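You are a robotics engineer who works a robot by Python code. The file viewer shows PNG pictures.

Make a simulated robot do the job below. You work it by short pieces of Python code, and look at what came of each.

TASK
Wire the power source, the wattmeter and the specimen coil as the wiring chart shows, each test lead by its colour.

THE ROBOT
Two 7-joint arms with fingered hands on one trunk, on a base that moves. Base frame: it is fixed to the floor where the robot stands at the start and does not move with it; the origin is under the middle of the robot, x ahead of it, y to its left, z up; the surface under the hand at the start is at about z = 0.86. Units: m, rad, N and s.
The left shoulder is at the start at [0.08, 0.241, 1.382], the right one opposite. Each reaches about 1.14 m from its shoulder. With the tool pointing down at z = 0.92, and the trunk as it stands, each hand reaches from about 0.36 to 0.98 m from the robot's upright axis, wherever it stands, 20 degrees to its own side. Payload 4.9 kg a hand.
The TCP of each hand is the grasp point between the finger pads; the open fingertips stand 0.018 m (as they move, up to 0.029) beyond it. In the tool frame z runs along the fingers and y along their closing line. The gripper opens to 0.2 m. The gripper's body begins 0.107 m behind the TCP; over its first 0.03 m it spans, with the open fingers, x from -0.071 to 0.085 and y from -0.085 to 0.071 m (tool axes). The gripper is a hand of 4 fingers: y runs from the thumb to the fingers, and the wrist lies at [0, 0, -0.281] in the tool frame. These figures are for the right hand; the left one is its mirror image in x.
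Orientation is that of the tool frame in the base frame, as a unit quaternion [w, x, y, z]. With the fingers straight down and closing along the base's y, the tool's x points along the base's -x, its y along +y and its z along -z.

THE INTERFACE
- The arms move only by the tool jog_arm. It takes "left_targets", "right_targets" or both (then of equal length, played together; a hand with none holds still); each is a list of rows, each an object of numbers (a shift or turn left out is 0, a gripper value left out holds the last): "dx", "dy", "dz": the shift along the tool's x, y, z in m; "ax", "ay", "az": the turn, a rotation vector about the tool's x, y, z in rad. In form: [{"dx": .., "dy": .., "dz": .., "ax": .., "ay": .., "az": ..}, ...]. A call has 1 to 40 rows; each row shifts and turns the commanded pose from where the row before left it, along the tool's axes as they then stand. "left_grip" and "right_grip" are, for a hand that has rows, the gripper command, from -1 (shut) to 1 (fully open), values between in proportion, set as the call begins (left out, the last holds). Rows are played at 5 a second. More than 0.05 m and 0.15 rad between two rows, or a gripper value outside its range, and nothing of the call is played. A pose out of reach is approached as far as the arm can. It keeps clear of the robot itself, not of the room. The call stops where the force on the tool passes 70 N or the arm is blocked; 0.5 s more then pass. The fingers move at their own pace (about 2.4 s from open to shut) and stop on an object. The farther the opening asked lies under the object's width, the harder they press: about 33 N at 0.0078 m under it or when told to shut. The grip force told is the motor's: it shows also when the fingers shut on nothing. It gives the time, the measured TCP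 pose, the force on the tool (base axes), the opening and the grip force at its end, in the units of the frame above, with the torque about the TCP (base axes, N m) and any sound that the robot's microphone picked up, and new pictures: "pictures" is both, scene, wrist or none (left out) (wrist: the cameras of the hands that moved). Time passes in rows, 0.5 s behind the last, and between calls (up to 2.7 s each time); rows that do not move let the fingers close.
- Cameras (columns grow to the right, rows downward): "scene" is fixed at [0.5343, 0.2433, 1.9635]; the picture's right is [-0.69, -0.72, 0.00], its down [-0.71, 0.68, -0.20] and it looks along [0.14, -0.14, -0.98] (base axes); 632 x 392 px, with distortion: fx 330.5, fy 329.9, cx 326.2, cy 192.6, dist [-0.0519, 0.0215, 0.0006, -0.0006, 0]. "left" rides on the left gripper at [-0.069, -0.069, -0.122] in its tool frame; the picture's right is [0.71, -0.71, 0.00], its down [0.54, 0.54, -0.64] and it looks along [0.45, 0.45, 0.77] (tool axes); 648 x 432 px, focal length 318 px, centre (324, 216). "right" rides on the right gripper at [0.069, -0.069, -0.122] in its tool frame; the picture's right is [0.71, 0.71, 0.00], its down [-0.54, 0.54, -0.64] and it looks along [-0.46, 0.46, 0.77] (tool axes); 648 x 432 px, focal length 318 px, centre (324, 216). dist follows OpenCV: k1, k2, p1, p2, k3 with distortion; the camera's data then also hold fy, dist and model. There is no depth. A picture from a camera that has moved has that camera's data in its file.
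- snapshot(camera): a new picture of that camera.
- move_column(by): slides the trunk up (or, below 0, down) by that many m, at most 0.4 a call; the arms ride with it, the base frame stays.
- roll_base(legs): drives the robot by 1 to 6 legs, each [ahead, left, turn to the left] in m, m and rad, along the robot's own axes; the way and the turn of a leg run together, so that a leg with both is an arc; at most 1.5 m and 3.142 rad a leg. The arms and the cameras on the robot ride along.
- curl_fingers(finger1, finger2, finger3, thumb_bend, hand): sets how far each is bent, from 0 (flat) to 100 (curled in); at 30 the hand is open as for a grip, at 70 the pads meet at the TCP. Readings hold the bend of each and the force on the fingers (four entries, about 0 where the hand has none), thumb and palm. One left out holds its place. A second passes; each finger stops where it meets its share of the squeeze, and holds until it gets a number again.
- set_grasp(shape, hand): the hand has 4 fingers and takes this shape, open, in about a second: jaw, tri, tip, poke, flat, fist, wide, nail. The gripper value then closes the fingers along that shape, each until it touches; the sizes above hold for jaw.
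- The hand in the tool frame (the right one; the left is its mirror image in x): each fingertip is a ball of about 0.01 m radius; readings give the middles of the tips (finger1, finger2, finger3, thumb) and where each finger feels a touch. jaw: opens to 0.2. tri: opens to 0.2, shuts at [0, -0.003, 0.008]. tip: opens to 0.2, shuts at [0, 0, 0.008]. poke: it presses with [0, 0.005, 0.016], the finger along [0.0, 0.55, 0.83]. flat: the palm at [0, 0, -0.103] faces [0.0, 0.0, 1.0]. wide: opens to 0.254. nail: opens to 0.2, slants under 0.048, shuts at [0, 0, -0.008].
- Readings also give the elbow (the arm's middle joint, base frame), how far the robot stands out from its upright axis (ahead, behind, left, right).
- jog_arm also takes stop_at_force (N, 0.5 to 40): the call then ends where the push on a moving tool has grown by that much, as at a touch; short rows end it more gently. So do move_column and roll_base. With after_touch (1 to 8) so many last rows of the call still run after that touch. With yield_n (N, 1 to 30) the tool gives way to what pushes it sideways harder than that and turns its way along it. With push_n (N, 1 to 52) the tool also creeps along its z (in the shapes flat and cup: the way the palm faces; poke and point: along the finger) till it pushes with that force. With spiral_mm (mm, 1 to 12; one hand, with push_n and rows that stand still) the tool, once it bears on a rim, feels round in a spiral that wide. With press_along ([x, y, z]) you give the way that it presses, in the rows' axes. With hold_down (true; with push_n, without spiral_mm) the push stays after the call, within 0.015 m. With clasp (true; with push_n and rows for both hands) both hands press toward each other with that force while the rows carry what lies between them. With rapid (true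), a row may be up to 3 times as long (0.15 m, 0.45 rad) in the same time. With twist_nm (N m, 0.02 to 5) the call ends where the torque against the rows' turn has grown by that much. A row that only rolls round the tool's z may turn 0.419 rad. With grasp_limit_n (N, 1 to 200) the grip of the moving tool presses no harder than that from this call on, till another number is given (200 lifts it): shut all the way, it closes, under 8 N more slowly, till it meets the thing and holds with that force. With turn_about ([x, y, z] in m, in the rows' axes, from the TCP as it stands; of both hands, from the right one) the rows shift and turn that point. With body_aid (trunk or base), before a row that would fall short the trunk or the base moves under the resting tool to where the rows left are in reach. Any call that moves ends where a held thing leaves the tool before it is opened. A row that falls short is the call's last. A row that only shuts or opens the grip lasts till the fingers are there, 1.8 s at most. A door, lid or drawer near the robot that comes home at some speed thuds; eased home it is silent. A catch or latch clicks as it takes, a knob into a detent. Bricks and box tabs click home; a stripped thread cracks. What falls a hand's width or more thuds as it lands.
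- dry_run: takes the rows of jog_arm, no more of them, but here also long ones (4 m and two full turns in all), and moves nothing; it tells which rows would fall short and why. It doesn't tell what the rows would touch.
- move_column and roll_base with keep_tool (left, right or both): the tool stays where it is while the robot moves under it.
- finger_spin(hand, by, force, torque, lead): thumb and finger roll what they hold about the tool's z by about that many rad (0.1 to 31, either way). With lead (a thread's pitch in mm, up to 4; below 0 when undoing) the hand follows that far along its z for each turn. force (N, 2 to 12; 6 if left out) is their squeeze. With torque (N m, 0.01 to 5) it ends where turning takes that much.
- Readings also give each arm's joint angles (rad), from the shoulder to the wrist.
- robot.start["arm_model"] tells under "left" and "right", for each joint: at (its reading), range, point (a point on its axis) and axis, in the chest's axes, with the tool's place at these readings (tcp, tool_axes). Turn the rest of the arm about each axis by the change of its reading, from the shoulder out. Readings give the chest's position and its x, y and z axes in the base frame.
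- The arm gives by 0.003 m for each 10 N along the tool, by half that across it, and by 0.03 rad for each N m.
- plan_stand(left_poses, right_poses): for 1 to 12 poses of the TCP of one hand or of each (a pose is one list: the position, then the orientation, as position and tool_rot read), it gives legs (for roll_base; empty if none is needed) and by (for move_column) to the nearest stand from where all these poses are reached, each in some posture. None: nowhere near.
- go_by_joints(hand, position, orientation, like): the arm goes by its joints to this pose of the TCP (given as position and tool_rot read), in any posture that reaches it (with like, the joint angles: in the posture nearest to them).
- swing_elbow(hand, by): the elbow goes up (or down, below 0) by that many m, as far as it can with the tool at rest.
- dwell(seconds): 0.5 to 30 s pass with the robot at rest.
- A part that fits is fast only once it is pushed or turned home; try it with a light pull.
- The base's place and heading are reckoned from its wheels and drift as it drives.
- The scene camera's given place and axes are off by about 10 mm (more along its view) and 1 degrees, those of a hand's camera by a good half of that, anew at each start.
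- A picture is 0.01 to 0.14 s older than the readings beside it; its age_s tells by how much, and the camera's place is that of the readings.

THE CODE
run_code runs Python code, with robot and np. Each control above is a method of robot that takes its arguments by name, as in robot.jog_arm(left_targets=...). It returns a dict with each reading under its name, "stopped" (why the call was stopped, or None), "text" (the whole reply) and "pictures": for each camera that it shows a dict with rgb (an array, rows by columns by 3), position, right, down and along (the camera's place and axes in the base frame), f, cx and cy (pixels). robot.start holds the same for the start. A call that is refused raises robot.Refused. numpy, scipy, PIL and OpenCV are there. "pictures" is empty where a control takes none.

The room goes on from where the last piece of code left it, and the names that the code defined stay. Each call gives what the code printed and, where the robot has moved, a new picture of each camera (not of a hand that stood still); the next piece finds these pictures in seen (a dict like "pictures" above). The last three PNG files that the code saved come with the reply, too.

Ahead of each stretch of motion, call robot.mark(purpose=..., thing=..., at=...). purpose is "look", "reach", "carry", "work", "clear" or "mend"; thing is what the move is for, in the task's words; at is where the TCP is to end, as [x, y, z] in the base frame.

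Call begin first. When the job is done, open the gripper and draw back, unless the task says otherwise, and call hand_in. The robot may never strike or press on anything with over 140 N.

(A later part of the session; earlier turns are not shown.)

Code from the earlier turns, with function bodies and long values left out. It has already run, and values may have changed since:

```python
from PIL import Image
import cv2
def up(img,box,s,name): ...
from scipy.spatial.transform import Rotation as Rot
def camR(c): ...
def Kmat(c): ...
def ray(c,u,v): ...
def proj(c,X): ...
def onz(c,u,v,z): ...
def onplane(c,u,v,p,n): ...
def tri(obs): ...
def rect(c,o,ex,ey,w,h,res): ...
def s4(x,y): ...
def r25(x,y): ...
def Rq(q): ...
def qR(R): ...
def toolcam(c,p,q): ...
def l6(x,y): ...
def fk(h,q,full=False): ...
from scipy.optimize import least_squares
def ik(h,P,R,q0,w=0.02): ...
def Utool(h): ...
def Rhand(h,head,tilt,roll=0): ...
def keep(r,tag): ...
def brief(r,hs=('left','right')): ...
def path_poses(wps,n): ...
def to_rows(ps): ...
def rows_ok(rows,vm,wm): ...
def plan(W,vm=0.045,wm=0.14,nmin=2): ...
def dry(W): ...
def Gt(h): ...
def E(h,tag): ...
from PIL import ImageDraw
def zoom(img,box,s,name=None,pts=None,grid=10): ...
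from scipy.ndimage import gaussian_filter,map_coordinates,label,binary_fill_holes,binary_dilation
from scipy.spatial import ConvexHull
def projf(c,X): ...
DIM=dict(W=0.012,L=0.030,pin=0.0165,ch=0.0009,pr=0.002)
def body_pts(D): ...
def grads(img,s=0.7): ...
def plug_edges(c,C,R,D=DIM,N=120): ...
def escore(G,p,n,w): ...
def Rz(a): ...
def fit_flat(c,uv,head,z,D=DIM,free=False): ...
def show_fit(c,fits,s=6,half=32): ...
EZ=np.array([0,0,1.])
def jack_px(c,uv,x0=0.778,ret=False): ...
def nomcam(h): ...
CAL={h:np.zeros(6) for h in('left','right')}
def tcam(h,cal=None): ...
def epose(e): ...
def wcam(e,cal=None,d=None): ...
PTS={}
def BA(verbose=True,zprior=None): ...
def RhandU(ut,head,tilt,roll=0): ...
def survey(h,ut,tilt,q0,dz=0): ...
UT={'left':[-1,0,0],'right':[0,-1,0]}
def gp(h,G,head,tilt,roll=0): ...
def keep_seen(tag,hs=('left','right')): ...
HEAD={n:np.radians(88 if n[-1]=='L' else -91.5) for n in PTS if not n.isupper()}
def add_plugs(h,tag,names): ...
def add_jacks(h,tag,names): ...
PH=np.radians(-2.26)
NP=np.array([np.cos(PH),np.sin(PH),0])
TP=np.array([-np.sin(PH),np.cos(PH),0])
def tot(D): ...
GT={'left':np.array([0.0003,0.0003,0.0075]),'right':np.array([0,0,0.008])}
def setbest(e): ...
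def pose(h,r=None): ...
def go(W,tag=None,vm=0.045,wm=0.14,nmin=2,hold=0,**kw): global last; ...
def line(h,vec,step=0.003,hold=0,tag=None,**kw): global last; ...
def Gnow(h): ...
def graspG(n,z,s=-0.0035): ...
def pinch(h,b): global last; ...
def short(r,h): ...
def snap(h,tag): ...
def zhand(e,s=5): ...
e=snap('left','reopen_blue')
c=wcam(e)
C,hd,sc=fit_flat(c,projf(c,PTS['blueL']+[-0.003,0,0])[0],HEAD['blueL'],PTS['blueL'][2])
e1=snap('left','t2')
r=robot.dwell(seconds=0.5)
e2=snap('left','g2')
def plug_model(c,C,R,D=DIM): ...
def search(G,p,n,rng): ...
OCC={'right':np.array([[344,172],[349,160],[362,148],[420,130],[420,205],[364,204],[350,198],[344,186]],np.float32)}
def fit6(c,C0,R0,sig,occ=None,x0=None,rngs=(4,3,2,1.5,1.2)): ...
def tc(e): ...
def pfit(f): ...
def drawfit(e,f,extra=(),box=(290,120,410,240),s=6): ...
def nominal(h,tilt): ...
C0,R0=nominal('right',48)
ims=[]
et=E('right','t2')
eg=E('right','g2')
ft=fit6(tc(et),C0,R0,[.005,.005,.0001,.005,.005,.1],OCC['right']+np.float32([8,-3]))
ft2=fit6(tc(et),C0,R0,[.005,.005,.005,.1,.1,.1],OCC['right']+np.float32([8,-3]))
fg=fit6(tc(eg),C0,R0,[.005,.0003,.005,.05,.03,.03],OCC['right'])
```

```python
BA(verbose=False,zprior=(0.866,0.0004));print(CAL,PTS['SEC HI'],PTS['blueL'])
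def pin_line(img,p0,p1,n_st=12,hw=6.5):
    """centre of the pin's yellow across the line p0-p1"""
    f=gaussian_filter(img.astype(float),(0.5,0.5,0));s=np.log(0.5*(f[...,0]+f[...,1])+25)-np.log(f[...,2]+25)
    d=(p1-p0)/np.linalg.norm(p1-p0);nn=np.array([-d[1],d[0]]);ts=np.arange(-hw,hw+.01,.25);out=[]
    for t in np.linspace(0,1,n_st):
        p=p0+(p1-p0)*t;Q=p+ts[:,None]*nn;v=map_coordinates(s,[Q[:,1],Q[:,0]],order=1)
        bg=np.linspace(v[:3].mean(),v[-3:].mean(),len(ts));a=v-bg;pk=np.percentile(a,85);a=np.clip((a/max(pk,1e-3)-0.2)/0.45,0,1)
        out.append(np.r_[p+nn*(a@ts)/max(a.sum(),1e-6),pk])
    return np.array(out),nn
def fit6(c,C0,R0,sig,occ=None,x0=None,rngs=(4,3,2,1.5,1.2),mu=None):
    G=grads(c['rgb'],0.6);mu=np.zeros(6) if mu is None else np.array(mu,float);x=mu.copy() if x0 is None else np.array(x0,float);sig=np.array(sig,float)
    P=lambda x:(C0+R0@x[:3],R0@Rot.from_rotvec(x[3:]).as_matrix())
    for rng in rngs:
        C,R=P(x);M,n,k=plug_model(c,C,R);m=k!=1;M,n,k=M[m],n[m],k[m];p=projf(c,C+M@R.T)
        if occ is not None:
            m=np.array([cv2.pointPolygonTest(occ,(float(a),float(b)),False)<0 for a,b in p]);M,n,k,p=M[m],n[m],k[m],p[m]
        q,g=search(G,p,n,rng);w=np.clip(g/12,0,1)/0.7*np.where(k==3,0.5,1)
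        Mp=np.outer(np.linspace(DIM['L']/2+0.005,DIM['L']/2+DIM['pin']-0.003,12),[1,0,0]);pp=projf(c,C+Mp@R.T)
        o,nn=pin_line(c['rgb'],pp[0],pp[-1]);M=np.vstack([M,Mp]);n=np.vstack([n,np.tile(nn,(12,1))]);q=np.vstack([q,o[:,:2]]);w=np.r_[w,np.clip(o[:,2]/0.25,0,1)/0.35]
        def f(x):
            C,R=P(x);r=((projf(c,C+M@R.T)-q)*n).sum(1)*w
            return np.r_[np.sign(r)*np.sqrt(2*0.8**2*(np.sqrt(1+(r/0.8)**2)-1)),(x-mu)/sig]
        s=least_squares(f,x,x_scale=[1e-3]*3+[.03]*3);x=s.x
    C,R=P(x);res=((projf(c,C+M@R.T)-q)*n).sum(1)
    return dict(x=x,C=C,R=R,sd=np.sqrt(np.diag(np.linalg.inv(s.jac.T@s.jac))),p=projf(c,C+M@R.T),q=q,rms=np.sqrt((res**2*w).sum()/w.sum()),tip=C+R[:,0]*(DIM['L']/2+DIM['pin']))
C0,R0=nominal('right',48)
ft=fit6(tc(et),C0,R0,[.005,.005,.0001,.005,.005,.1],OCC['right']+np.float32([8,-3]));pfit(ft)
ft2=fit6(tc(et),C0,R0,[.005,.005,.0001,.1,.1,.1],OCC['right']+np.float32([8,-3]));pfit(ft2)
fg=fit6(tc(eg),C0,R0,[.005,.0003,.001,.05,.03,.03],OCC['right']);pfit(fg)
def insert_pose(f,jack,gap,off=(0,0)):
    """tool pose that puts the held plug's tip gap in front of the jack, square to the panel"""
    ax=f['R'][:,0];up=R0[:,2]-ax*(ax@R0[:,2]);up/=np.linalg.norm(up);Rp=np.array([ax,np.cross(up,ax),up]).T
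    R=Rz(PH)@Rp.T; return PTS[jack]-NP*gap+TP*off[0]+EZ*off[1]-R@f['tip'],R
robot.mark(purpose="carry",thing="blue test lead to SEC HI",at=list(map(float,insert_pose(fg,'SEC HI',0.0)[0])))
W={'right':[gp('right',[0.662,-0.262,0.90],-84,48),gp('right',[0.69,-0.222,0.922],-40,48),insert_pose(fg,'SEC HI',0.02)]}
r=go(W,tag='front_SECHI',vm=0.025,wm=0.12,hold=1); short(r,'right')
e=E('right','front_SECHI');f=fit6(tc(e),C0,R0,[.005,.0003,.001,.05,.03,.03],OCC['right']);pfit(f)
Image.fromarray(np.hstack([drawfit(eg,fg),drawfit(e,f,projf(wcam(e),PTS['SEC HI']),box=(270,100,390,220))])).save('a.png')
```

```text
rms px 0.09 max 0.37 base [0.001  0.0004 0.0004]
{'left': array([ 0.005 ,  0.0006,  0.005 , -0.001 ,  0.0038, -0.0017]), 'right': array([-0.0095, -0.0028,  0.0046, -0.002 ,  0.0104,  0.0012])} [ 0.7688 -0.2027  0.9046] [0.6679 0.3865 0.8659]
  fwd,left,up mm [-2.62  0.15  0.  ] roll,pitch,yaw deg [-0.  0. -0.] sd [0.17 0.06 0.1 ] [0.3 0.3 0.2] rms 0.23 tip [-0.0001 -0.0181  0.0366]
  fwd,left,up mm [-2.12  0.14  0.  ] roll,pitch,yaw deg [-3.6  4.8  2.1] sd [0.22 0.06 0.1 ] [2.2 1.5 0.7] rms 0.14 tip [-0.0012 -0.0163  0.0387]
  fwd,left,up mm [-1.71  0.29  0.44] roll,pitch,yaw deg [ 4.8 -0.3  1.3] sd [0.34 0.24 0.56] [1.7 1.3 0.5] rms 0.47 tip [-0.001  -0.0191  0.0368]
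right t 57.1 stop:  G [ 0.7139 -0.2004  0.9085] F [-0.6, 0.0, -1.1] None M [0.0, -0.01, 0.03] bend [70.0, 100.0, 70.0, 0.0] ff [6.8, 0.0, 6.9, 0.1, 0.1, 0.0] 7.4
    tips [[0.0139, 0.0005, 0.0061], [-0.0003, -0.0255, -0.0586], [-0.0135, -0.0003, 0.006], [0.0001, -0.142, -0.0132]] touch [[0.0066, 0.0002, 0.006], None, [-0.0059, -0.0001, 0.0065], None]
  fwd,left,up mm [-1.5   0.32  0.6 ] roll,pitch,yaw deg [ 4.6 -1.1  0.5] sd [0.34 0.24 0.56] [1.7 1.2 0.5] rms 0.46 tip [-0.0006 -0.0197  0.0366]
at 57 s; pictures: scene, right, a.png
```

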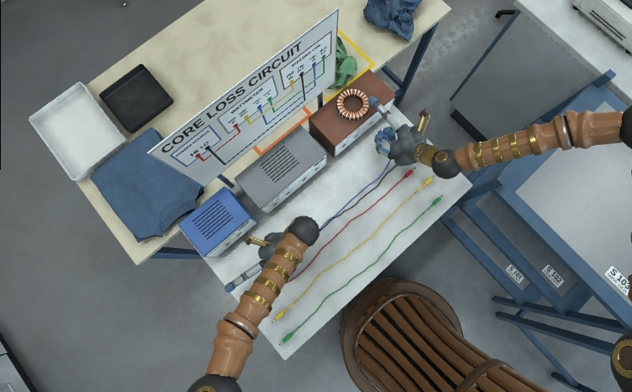

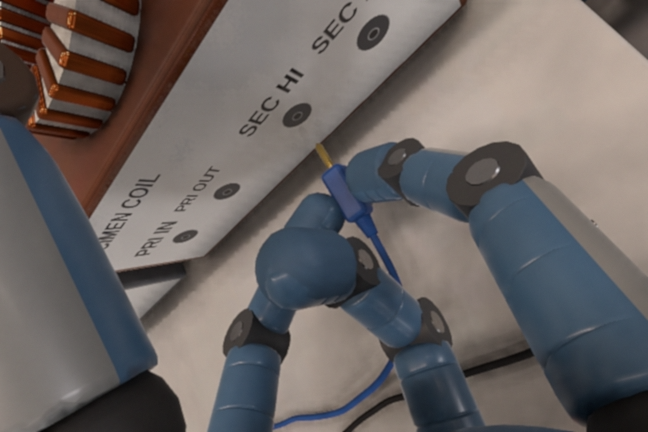

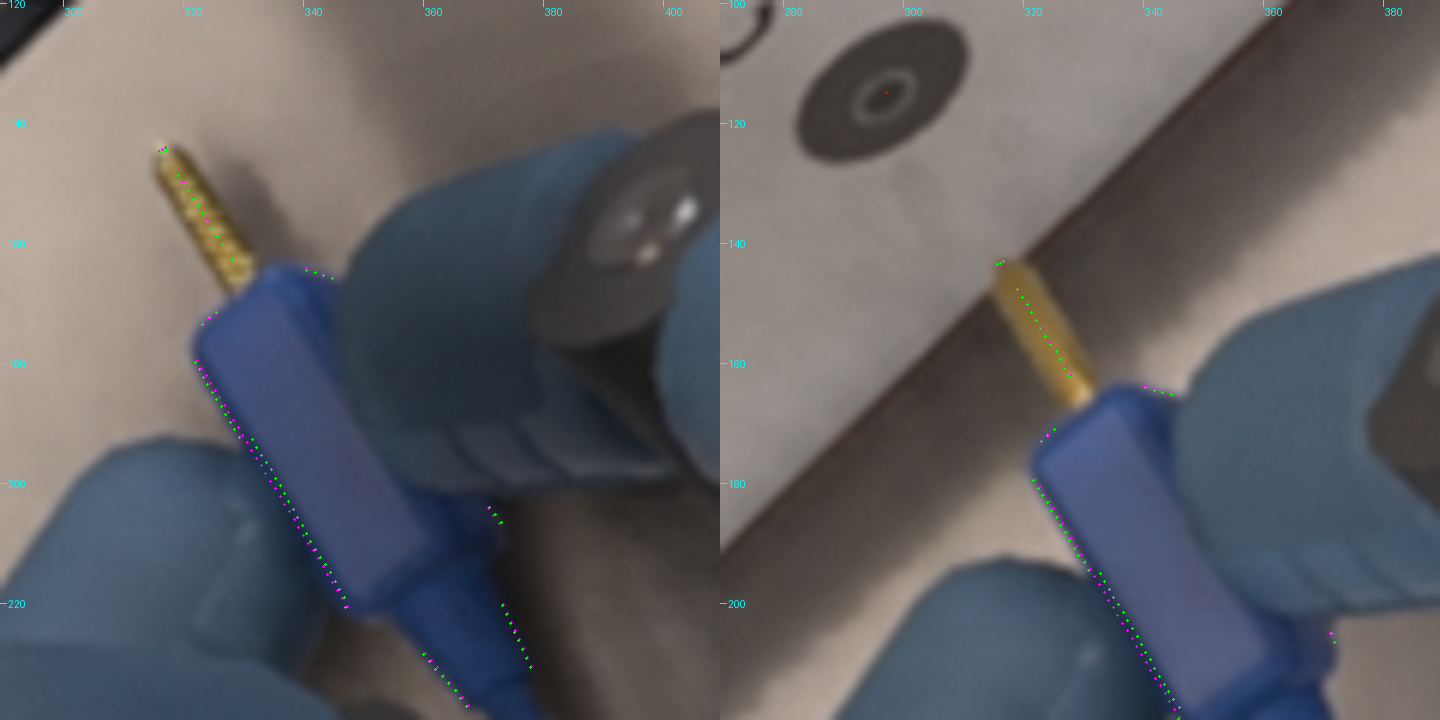

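```python
add_jacks('right','front_SECHI',['SEC HI','SEC LO','PRI OUT','PRI IN'])
BA(verbose=False,zprior=(0.866,0.0004));print(CAL,PTS['SEC HI'],e['d'])
setbest(e)
SIG=[.005,.0003,.0007,.05,.02,.03];MU=[0,0,0.0007,0,0,0]
f=fit6(tc(e),C0,R0,SIG,OCC['right'],mu=MU);pfit(f)
def rel(e,f,jack):
    p,R=pose(e['h']);t=p+R@f['tip']-PTS[jack];a=R@f['R'][:,0]
    print('  tip rel jack: depth %.2f left %.2f up %.2f mm; axis yaw %.1f pitch-up %.1f'%(t@NP*1e3,t@TP*1e3,t[2]*1e3,np.degrees(np.arctan2(a@TP,a@NP)),np.degrees(np.arcsin(a[2]))));return np.array([t@NP,t@TP,t[2]])
rel(e,f,'SEC HI')
p,R=insert_pose(f,'SEC HI',-0.018);print('thumb when home',p+R@e['tips'][3])
robot.mark(purpose="work",thing="blue test lead into SEC HI",at=list(map(float,p)))
r=go({'right':[insert_pose(f,'SEC HI',0.004)]},tag='at_SECHI',vm=0.008,hold=1); short(r,'right')
e=E('right','at_SECHI');add_jacks('right','at_SECHI',['SEC LO','PRI OUT','PRI IN']);BA(verbose=False,zprior=(0.866,0.0004));setbest(e)
f=fit6(tc(e),C0,R0,SIG,OCC['right'],mu=MU);pfit(f);rel(e,f,'SEC HI')
Image.fromarray(drawfit(e,f,projf(wcam(e),PTS['SEC HI']),box=(285,110,375,200),s=10)).save('a.png')
```

```text
right front_SECHI SEC HI [296.7 115.2] dpx [-0.56  0.3 ] 0.0089
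right front_SECHI SEC LO [372.5  33.1] dpx [-0.61  0.26] 0.0089
right front_SECHI PRI OUT [226.6 191. ] dpx [-0.42  0.2 ] 0.0088
right front_SECHI PRI IN [185. 236.] dpx [-0.36  0.15] 0.0087
rms px 0.088 max 0.37 base [0.001  0.0004 0.0003]
{'left': array([ 0.005 ,  0.0006,  0.005 , -0.001 ,  0.0038, -0.0017]), 'right': array([-0.0095, -0.0028,  0.0045, -0.002 ,  0.0105,  0.0012])} [ 0.7687 -0.2026  0.9047] [-0.0001 -0.0001 -0.0001 -0.      0.     -0.    ]
  fwd,left,up mm [-1.55  0.23  0.77] roll,pitch,yaw deg [ 4.7 -0.6  0.7] sd [0.3  0.21 0.48] [1.7 1.  0.4] rms 0.45 tip [-0.0006 -0.0196  0.0366]
  tip rel jack: depth -20.57 left -0.40 up -1.09 mm; axis yaw -0.8 pitch-up 0.4
thumb when home [ 0.8329 -0.2064  1.0285]
right t 58.1 stop:  G [ 0.7316 -0.2008  0.91  ] F [-0.1, -0.2, 0.2] None M [-0.01, -0.01, -0.01] bend [70.0, 100.0, 70.0, 0.0] ff [7.1, 0.0, 7.1, 0.1, 0.0, 0.1] 7.4
    tips [[0.0139, 0.0005, 0.0061], [-0.0003, -0.0255, -0.0586], [-0.0135, -0.0003, 0.006], [0.0001, -0.142, -0.0132]] touch [[0.0075, -0.0002, 0.0057], None, [-0.0063, 0.0002, 0.0054], None]
right at_SECHI SEC LO [395.   59.1] dpx [-2.04 -0.63] 0.0087
right at_SECHI PRI OUT [238.5 210.2] dpx [-0.8  -1.12] 0.0087
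right at_SECHI PRI IN [194.4 252.9] dpx [-0.52 -1.2 ] 0.0085
rms px 0.088 max 0.37 base [0.0009 0.0004 0.0002]
  fwd,left,up mm [-0.28  0.24  0.56] roll,pitch,yaw deg [12.2  0.3  1. ] sd [0.31 0.21 0.49] [1.3 1.  0.3] rms 0.34 tip [-0.0008 -0.02    0.038 ]
  tip rel jack: depth -2.53 left 0.29 up -0.28 mm; axis yaw 0.3 pitch-up -0.9
at 58 s; pictures: scene, right, a.png
```

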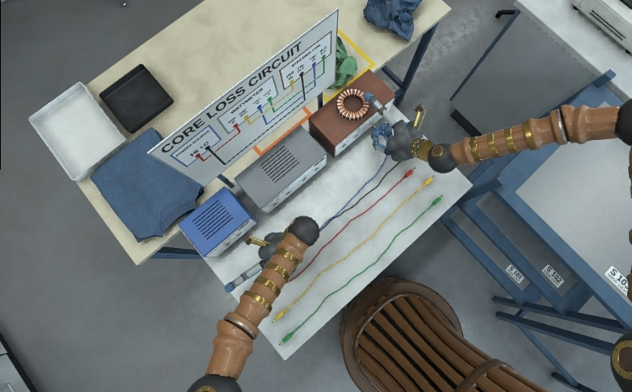

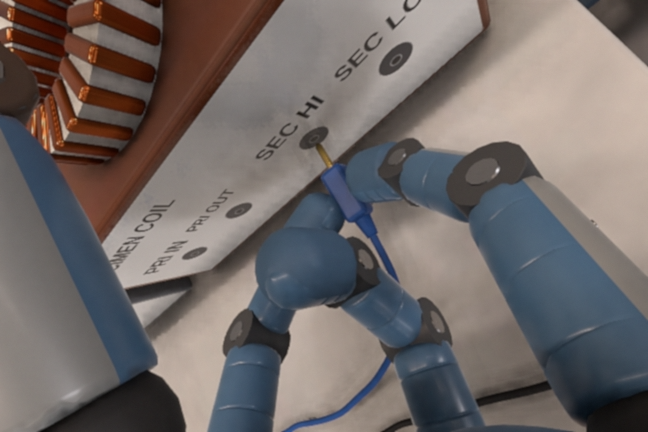

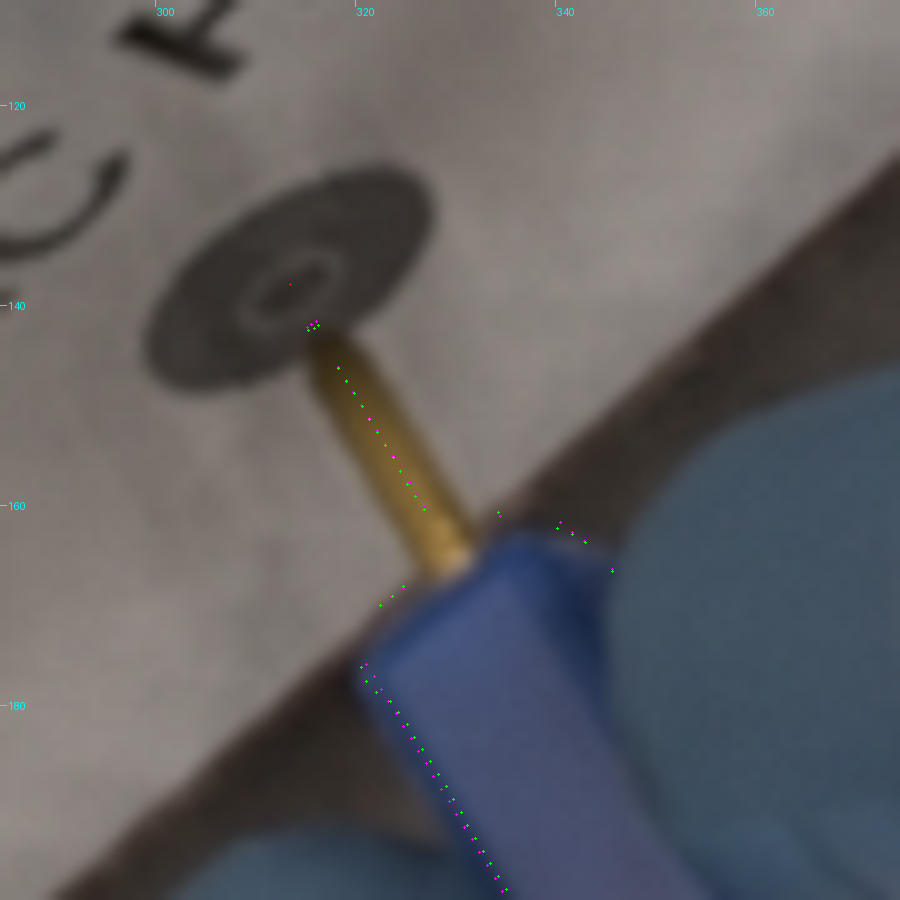

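```python
g0=Gnow('right')
r=line('right',NP*0.022,step=0.002,stop_at_force=4,hold=2,tag='in1'); short(r,'right')
e=E('right','in1');add_jacks('right','in1',['SEC LO','PRI OUT','PRI IN']);BA(verbose=False,zprior=(0.866,0.0004));setbest(e);print(Gnow('right')-g0)
Image.fromarray(np.array(zoom(e['c']['rgb'],(285,110,405,230),8,None,projf(wcam(e),PTS['SEC HI']),20))).save('a.png')
```

```text
right t 60.3 stop: stopped in row 8 (right hand): the force on the tool changed G [ 0.743  -0.202   0.9104] F [0.8, 1.1, -0.6] None M [0.0, 0.02, -0.01] bend [70.0, 100.0, 70.0, 0.0] ff [6.6, 0.0, 6.8, 0.1, 0.0, 0.0] 7.1
    tips [[0.0139, 0.0005, 0.0061], [-0.0003, -0.0255, -0.0586], [-0.0135, -0.0003, 0.006], [0.0001, -0.142, -0.0132]] touch [[0.0057, 0.0003, 0.0055], None, [-0.0057, -0.0001, 0.0056], None]
right in1 SEC LO [410.   78.3] dpx [ 0.73 -0.77] 0.0089
right in1 PRI OUT [246.3 226.5] dpx [-0.1   0.01] 0.0089
right in1 PRI IN [200.5 268.1] dpx [-0.3   0.19] 0.0087
rms px 0.087 max 0.37 base [0.0009 0.0004 0.0002]
[ 0.0123 -0.0006 -0.0001]
at 60 s; pictures: scene, right, a.png
```

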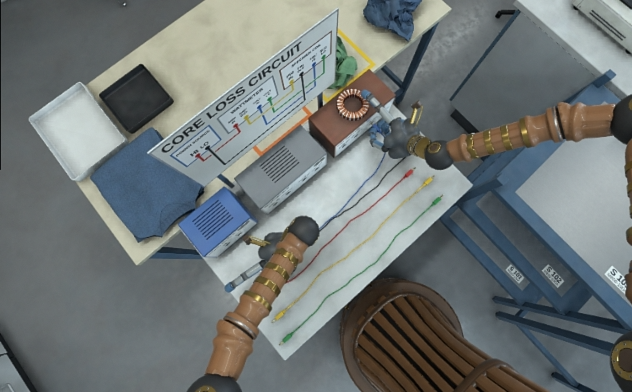

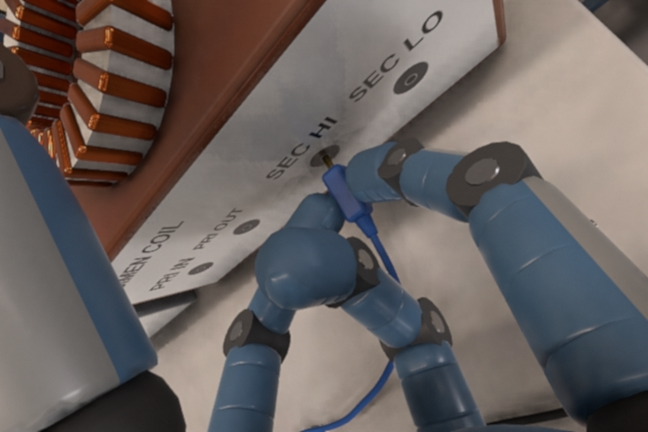

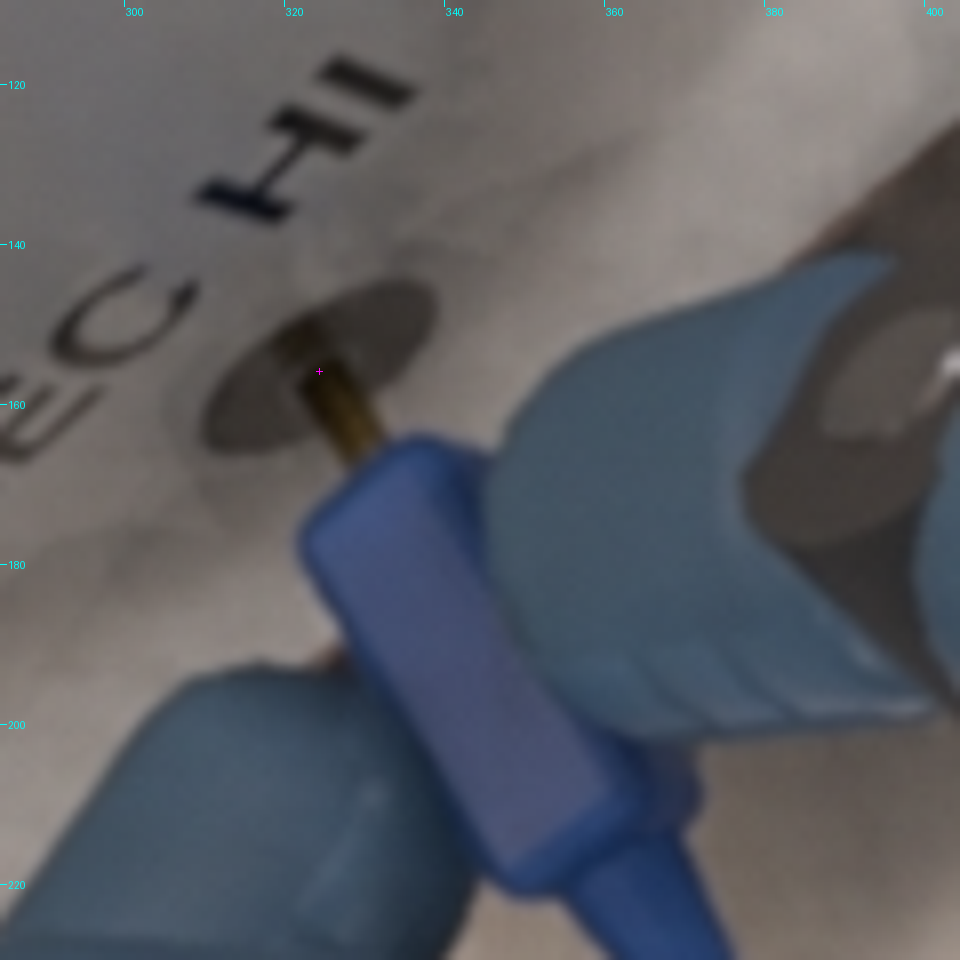

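```python
r=line('right',NP*0.013,step=0.0015,stop_at_force=12,hold=2,tag='in2'); short(r,'right')
e=E('right','in2');add_jacks('right','in2',['SEC LO','PRI OUT','PRI IN']);BA(verbose=False,zprior=(0.866,0.0004));setbest(e);print(Gnow('right')-g0)
Image.fromarray(np.array(zoom(e['c']['rgb'],(285,110,405,230),8,None,projf(wcam(e),PTS['SEC HI']),20))).save('a.png')
```

```text
right t 63.0 stop:  G [ 0.7521 -0.2028  0.9102] F [-10.2, 0.4, 2.2] [-10.11, 0.62, 1.86] M [0.0, 0.02, -0.01] bend [70.0, 100.0, 70.0, 0.0] ff [9.8, 0.1, 10.0, 0.0, 0.0, 0.0] 10.0
    tips [[0.014, 0.0034, 0.0041], [-0.0003, -0.0255, -0.0586], [-0.013, 0.0022, 0.0061], [0.0001, -0.142, -0.0132]] touch [[0.0069, 0.0026, 0.0047], None, [-0.006, 0.0033, 0.0047], None]
right in2 SEC LO [421.7  92.8] dpx [ 1.7  -1.41] 0.0089
right in2 PRI OUT [253.  238.5] dpx [ 1.08 -0.94] 0.0089
right in2 PRI IN [206.2 279.2] dpx [ 1.04 -0.79] 0.0087
rms px 0.086 max 0.37 base [0.0009 0.0005 0.0002]
[ 0.0213 -0.001   0.0003]
at 63 s; pictures: scene, right, a.png
```

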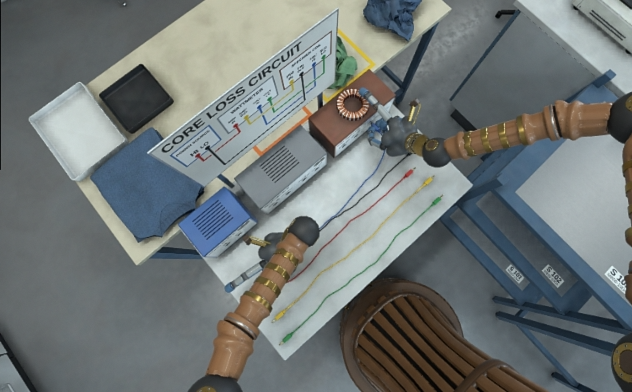

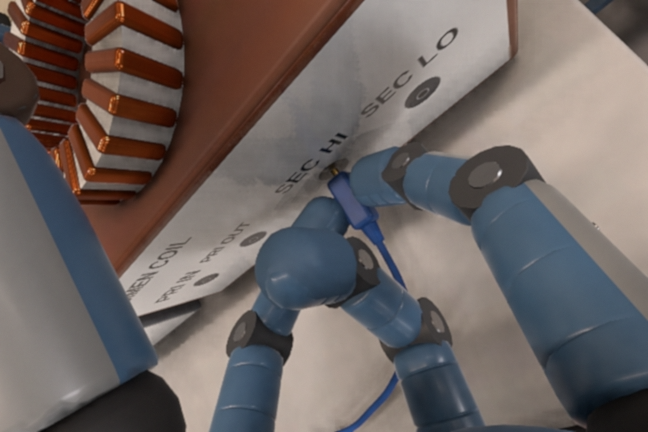

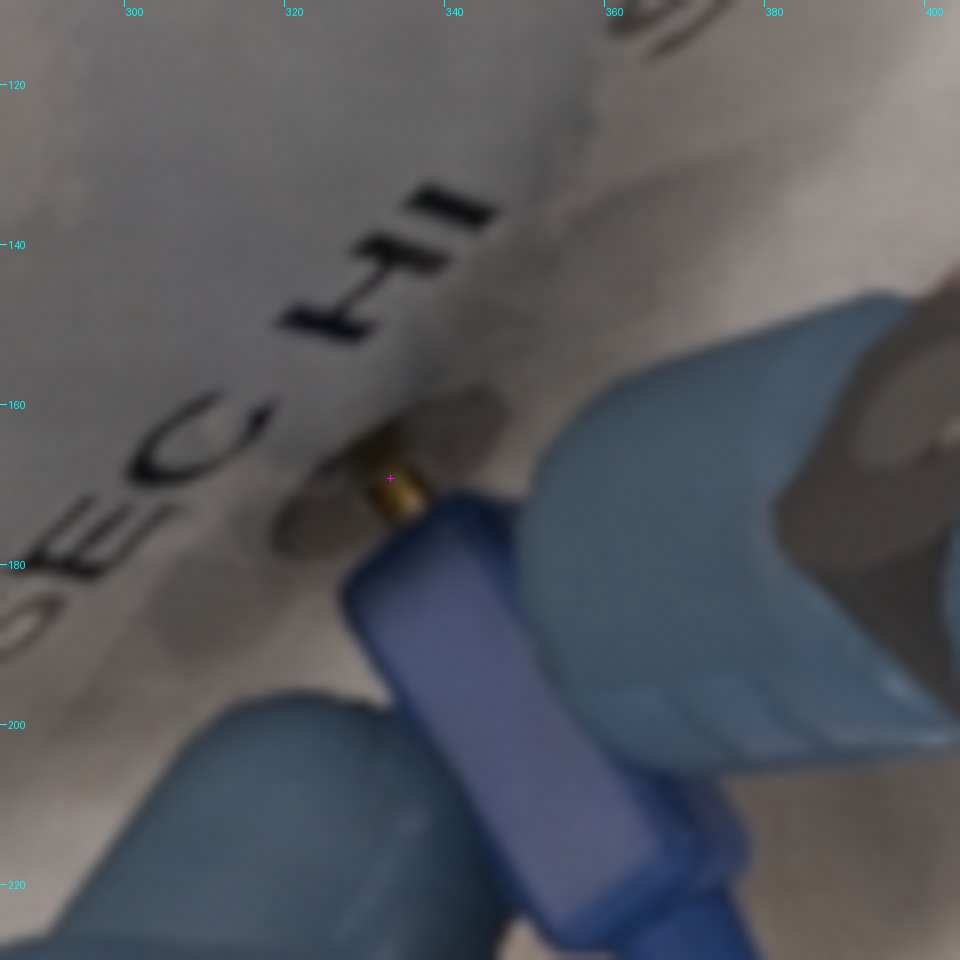

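```python
def look_in(h,tag,jack,others):
    e=E(h,tag);add_jacks(h,tag,others);BA(verbose=False,zprior=(0.866,0.0004));setbest(e);print('travel',Gnow(h)-g0)
    return np.array(zoom(e['c']['rgb'],(295,130,405,240),7,None,projf(wcam(e),PTS[jack]),20))
r=line('right',NP*0.007,step=0.001,stop_at_force=6,hold=2,tag='in3'); short(r,'right')
Image.fromarray(look_in('right','in3','SEC HI',['SEC LO','PRI OUT','PRI IN'])).save('a.png')
```

```text
right t 65.1 stop:  G [ 0.7602 -0.2025  0.9105] F [-8.7, 1.0, 1.2] [-8.11, 1.23, 0.53] M [0.01, 0.02, 0.03] bend [71.0, 100.0, 71.0, 0.0] ff [7.2, 0.0, 8.3, 0.1, 0.0, 0.0] 7.5
    tips [[0.0126, 0.0014, 0.0049], [-0.0003, -0.0255, -0.0586], [-0.0129, 0.0031, 0.0047], [0.0001, -0.142, -0.0132]] touch [[0.007, 0.0025, 0.0042], None, [-0.0057, 0.0033, 0.0041], None]
right in3 SEC LO [431.3 105.7] dpx [-0.9  -1.01] 0.0087
right in3 PRI OUT [267.6 245.6] dpx [ 8.94 -4.  ] 0.0087
   dropped
right in3 PRI IN [210.3 288.7] dpx [-0.49 -0.5 ] 0.0086
rms px 0.085 max 0.37 base [0.0009 0.0005 0.0002]
travel [ 0.029  -0.0014  0.0002]
at 65 s; pictures: scene, right, a.png
```

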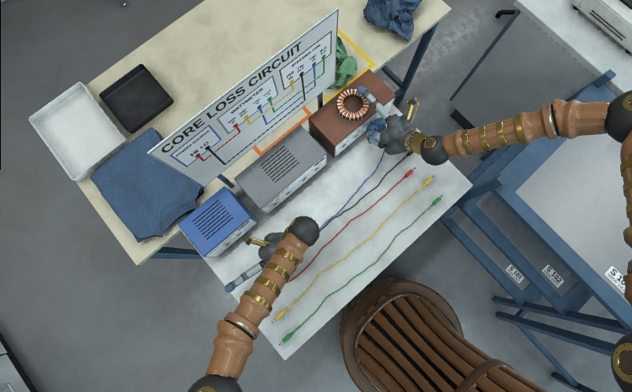

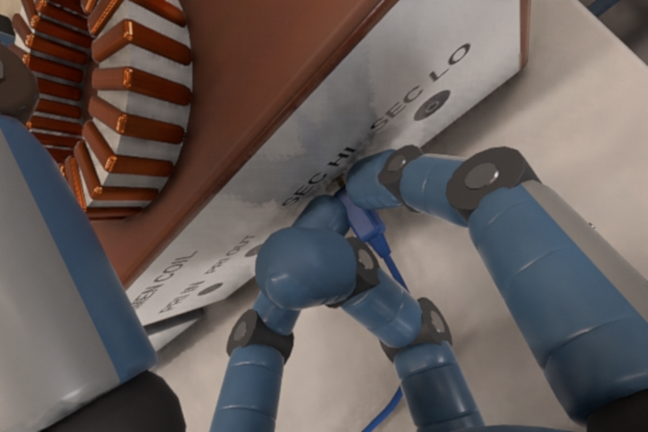

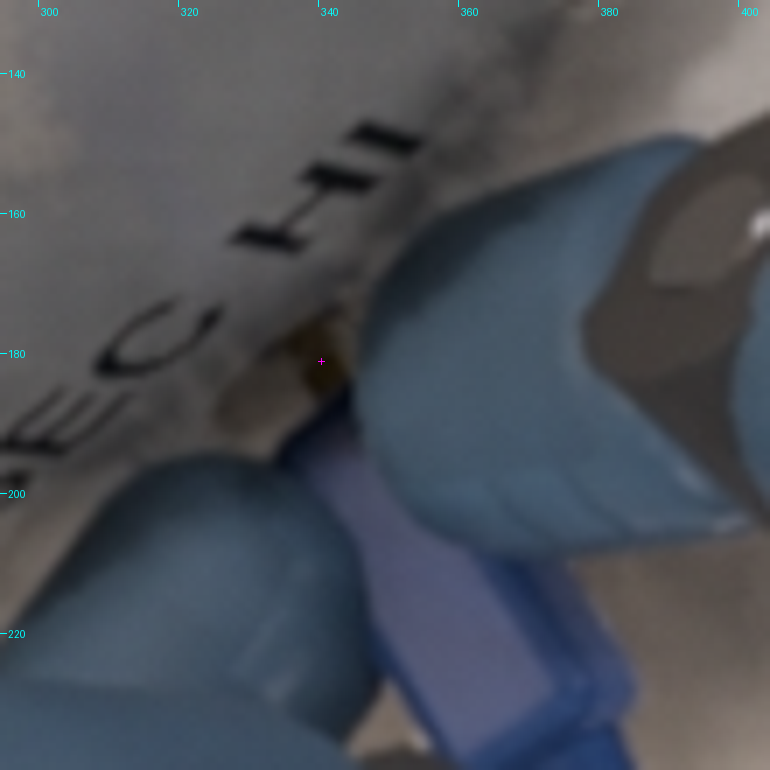

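```python
r=line('right',-NP*0.008,step=0.002,hold=3,tag='pull1'); short(r,'right')
Image.fromarray(look_in('right','pull1','SEC HI',['SEC LO','PRI IN'])).save('a.png')
```

```text
right t 66.7 stop:  G [ 0.7564 -0.202   0.9104] F [2.3, 1.4, -3.1] [2.25, -0.11, -2.72] M [0.01, -0.01, 0.02] bend [70.0, 100.0, 71.0, 0.0] ff [4.7, 0.0, 5.2, 0.0, 0.0, 0.0] 4.9
    tips [[0.0124, -0.0004, 0.0056], [-0.0003, -0.0255, -0.0586], [-0.0116, -0.0001, 0.0053], [0.0001, -0.142, -0.0132]] touch [[0.0072, -0.0007, 0.0056], None, [-0.0064, -0.0001, 0.0048], None]
right pull1 SEC LO [427.4  99.5] dpx [-0.12  0.29] 0.0089
right pull1 PRI IN [207.9 284.8] dpx [-0.65  0.5 ] 0.0087
rms px 0.084 max 0.37 base [0.0009 0.0005 0.0003]
travel [ 0.0257 -0.001  -0.0001]
at 67 s; pictures: scene, right, a.png
```

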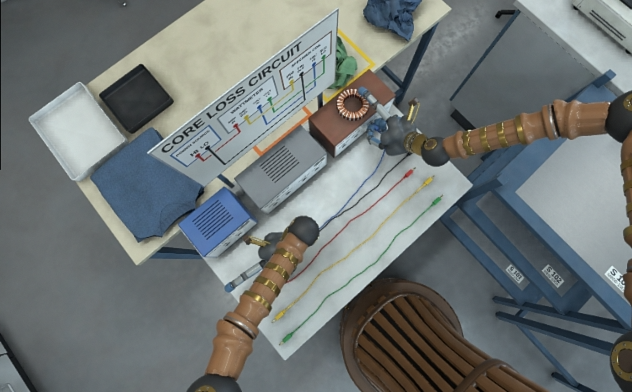

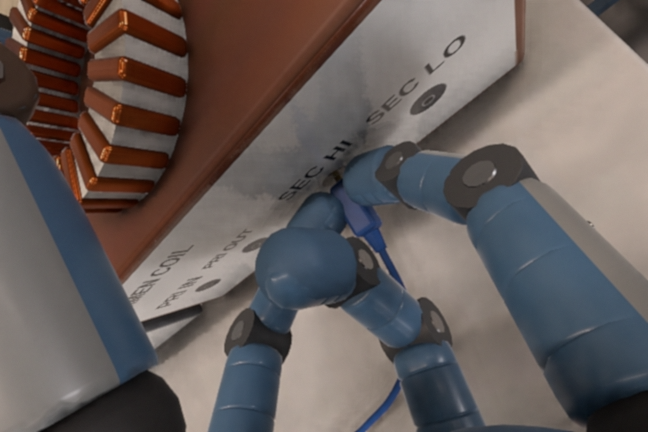

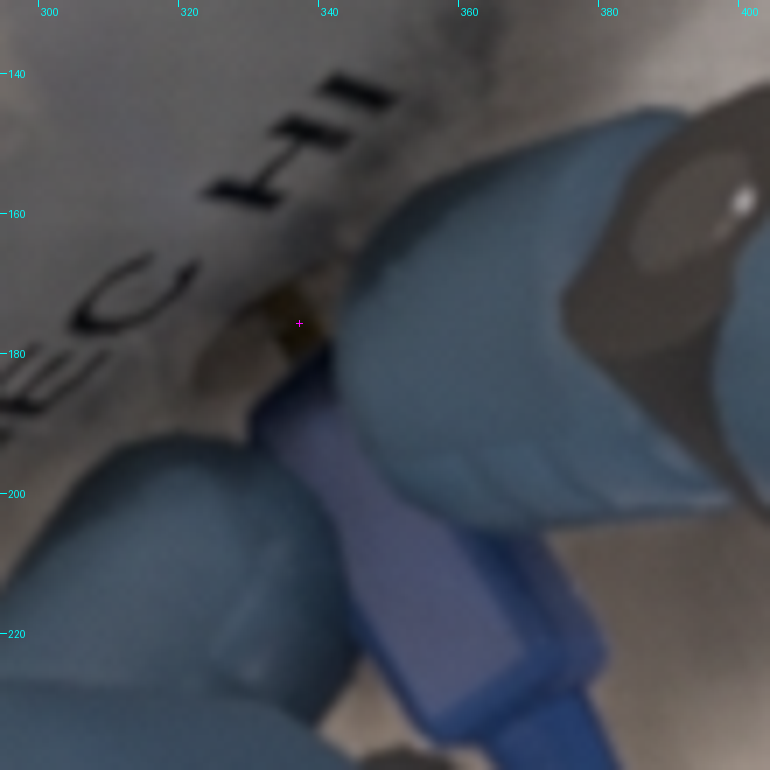

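```python
r=pinch('right',65); short(r,'right')
def atjack(h,jack,back,up=0.0,tilt=48,lat=0.0): return gp(h,PTS[jack]-NP*back+EZ*up+TP*lat,np.degrees(PH),tilt)
r=go({'right':[atjack('right','SEC HI',0.027,0.0005)]},tag='rear1',vm=0.008,hold=1); short(r,'right')
e=E('right','rear1');im=look_in('right','rear1','SEC HI',['SEC LO','PRI OUT','PRI IN'])
def fit_seated(e,jack,gap0=0.003,occ=None):
    c=wcam(e);f=fit6(c,PTS[jack]-NP*DIM['L']/2,Rz(PH),[.01,.0003,.0005,.15,.05,.05],occ,x0=[-gap0,0,0,0,0,0]);pfit(f);return f
f=fit_seated(e,'SEC HI',0.004,OCC['right']+np.float32([9,-4]))
Image.fromarray(np.hstack([im[:720],drawfit(e,f,projf(wcam(e),PTS['SEC HI']))])).save('a.png')
```

```text
right t 68.0 stop:  G [ 0.7565 -0.2021  0.9101] F [0.1, -0.3, -0.4] [0.73, 0.15, -0.74] M [-0.01, -0.02, 0.0] bend [65.0, 100.0, 65.0, 0.0] ff [0.1, 0.0, 0.0, 0.0, 0.1, 0.0] 0.0
    tips [[0.0223, -0.0001, 0.0077], [-0.0003, -0.0255, -0.0586], [-0.0227, 0.0005, 0.0078], [0.0001, -0.142, -0.0132]] touch None
right t 69.0 stop:  G [ 0.741  -0.2006  0.9061] F [-0.1, 0.4, 0.7] None M [0.01, 0.05, -0.01] bend [65.0, 100.0, 65.0, 0.0] ff [0.0, 0.0, 0.1, 0.0, 0.0, 0.0] 0.1
    tips [[0.0223, -0.0001, 0.0077], [-0.0003, -0.0255, -0.0586], [-0.022, -0.0002, 0.0087], [0.0001, -0.142, -0.0132]] touch None
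right rear1 SEC LO [405.7  71.9] dpx [-3.04  1.45] 0.0092
   dropped
right rear1 PRI OUT [240.7 221.2] dpx [-0.78  0.3 ] 0.0091
right rear1 PRI IN [194.7 263. ] dpx [-0.65  0.43] 0.0087
rms px 0.084 max 0.37 base [0.0009 0.0004 0.0002]
travel [ 0.0102  0.0002 -0.0043]
  fwd,left,up mm [-4.3   0.48  0.44] roll,pitch,yaw deg [-5.5 -0.9 -0.6] sd [0.29 0.17 0.38] [2.6 1.4 0.7] rms 0.31 tip [ 0.7823 -0.203   0.9057]
at 69 s; pictures: scene, right, a.png
```

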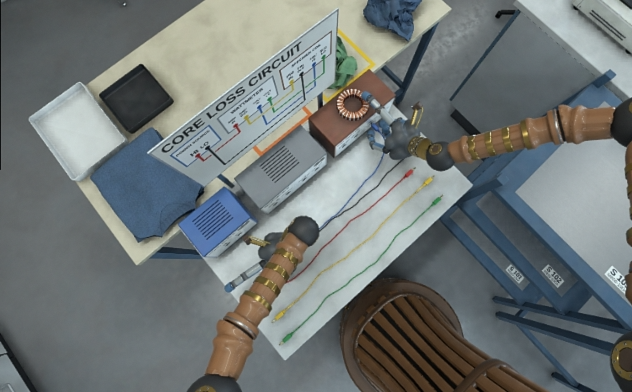

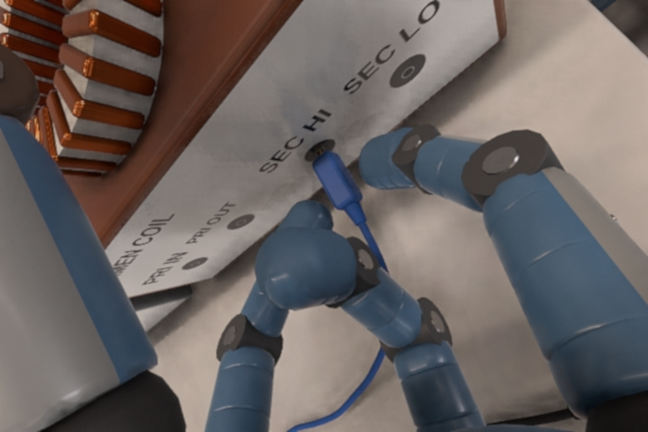

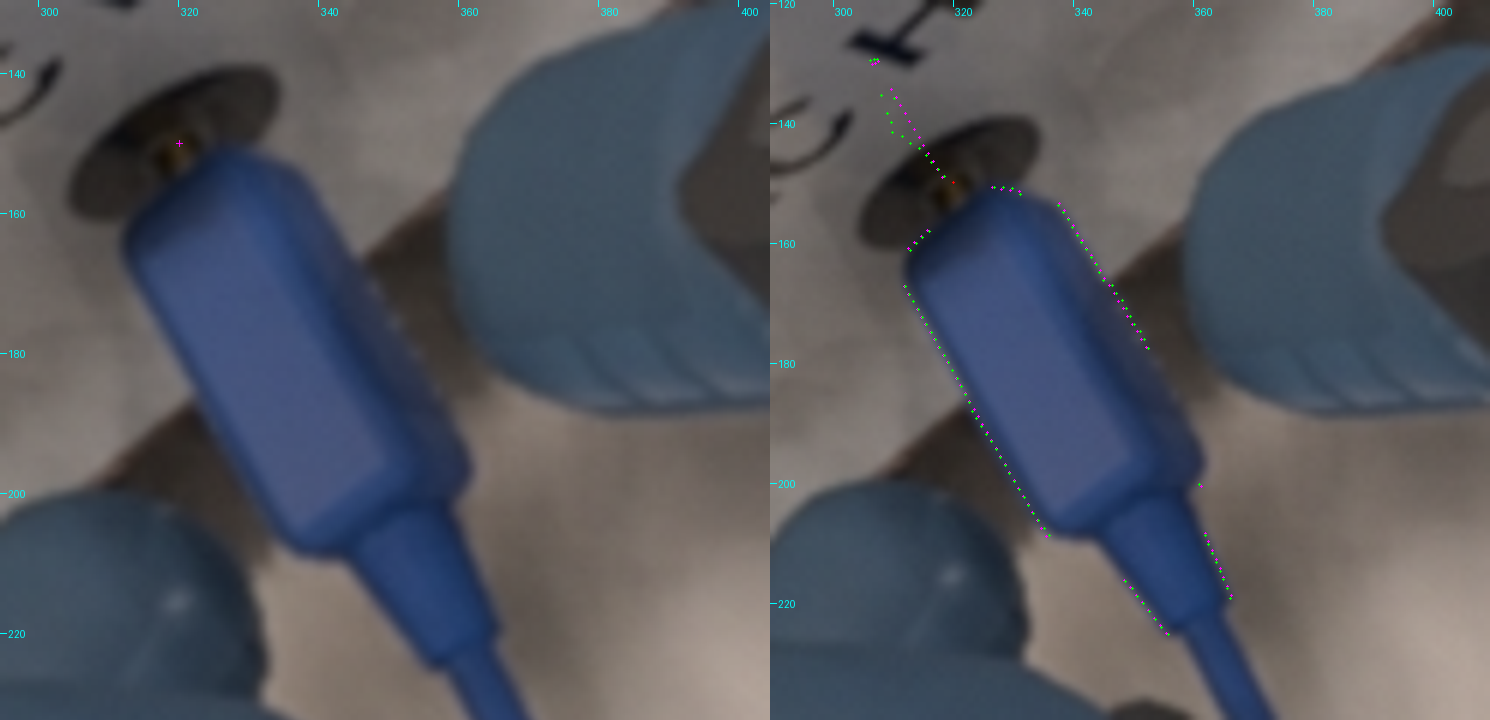

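```python
r=pinch('right',74); short(r,'right')
r=pinch('right',100); short(r,'right')
```

```text
right t 70.1 stop:  G [ 0.741  -0.2008  0.9058] F [-1.1, 0.7, 0.6] [-0.91, 0.03, 0.24] M [0.05, -0.02, 0.03] bend [68.0, 100.0, 68.0, 0.0] ff [7.9, 0.0, 8.5, 0.0, 0.0, 0.0] 8.2
    tips [[0.0141, -0.0004, 0.008], [-0.0003, -0.0255, -0.0586], [-0.0141, -0.0001, 0.009], [0.0001, -0.142, -0.0132]] touch [[0.0066, -0.0004, 0.0078], None, [-0.0077, -0.0001, 0.0095], None]
right t 71.1 stop:  G [ 0.741  -0.2008  0.9058] F [-1.4, -0.1, -0.3] [-1.62, 0.77, 0.51] M [0.02, 0.03, 0.01] bend [69.0, 100.0, 68.0, 0.0] ff [10.2, 0.0, 11.0, 0.0, 0.1, 0.0] 10.5
    tips [[0.0141, -0.0004, 0.008], [-0.0003, -0.0255, -0.0586], [-0.0137, 0.0015, 0.0073], [0.0001, -0.142, -0.0132]] touch [[0.0066, -0.0006, 0.0084], None, [-0.0072, 0.0004, 0.0075], None]
at 71 s; pictures: scene
```

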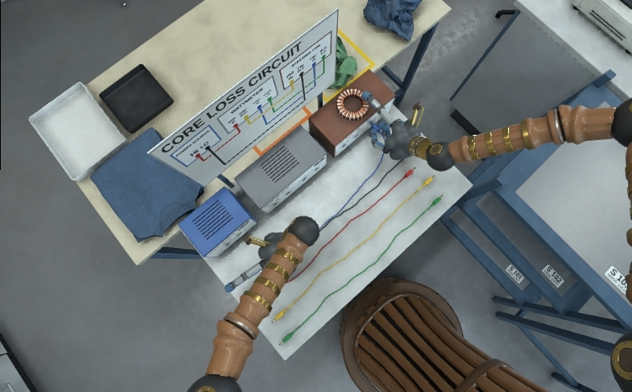

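```python
r=pinch('right',100); short(r,'right')
r=pinch('right',100); short(r,'right')
```

```text
right t 72.1 stop:  G [ 0.741  -0.2008  0.9058] F [-1.4, 0.4, 0.3] [-1.66, 0.75, 0.29] M [-0.01, 0.0, 0.02] bend [69.0, 100.0, 68.0, 0.0] ff [10.3, 0.0, 11.0, 0.0, 0.1, 0.0] 10.7
    tips [[0.0141, -0.0004, 0.008], [-0.0003, -0.0255, -0.0586], [-0.0137, 0.0015, 0.0073], [0.0001, -0.142, -0.0132]] touch [[0.0056, 0.0007, 0.0079], None, [-0.007, 0.0016, 0.0078], None]
right t 73.1 stop:  G [ 0.741  -0.2008  0.9058] F [-1.3, 0.6, 0.6] [-1.47, 0.96, 0.3] M [0.02, -0.01, 0.0] bend [69.0, 100.0, 68.0, 0.0] ff [10.3, 0.1, 10.9, 0.0, 0.1, 0.0] 10.4
    tips [[0.0141, -0.0004, 0.008], [-0.0003, -0.0255, -0.0586], [-0.0137, 0.0015, 0.0073], [0.0001, -0.142, -0.0132]] touch [[0.0055, -0.0005, 0.0082], None, [-0.0074, 0.0006, 0.008], None]
at 73 s; pictures: scene
```

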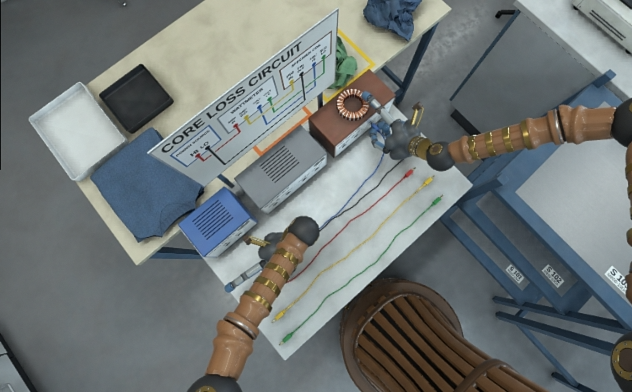

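```python
r=line('right',NP*0.015,step=0.002,stop_at_force=20,hold=2,tag='in4'); short(r,'right')
Image.fromarray(look_in('right','in4','SEC HI',['SEC LO','PRI IN'])).save('a.png')
```

```text
right t 75.6 stop:  G [ 0.7496 -0.2021  0.906 ] F [-13.6, 0.9, 3.6] [-15.57, 1.05, 3.79] M [0.02, 0.13, 0.04] bend [69.0, 100.0, 69.0, 0.0] ff [14.8, 0.0, 15.1, 0.0, 0.0, 0.1] 15.3
    tips [[0.0129, 0.0043, 0.0082], [-0.0003, -0.0255, -0.0586], [-0.0134, 0.0039, 0.0076], [0.0001, -0.142, -0.0132]] touch [[0.0052, 0.0034, 0.0082], None, [-0.0072, 0.0039, 0.0081], None]
right in4 SEC LO [417.5  87.6] dpx [0.43 0.84] 0.009
right in4 PRI IN [200.  274.6] dpx [1.31 0.32] 0.0087
rms px 0.084 max 0.37 base [0.0009 0.0005 0.0002]
travel [ 0.019  -0.0011 -0.0035]
at 76 s; pictures: scene, right, a.png
```

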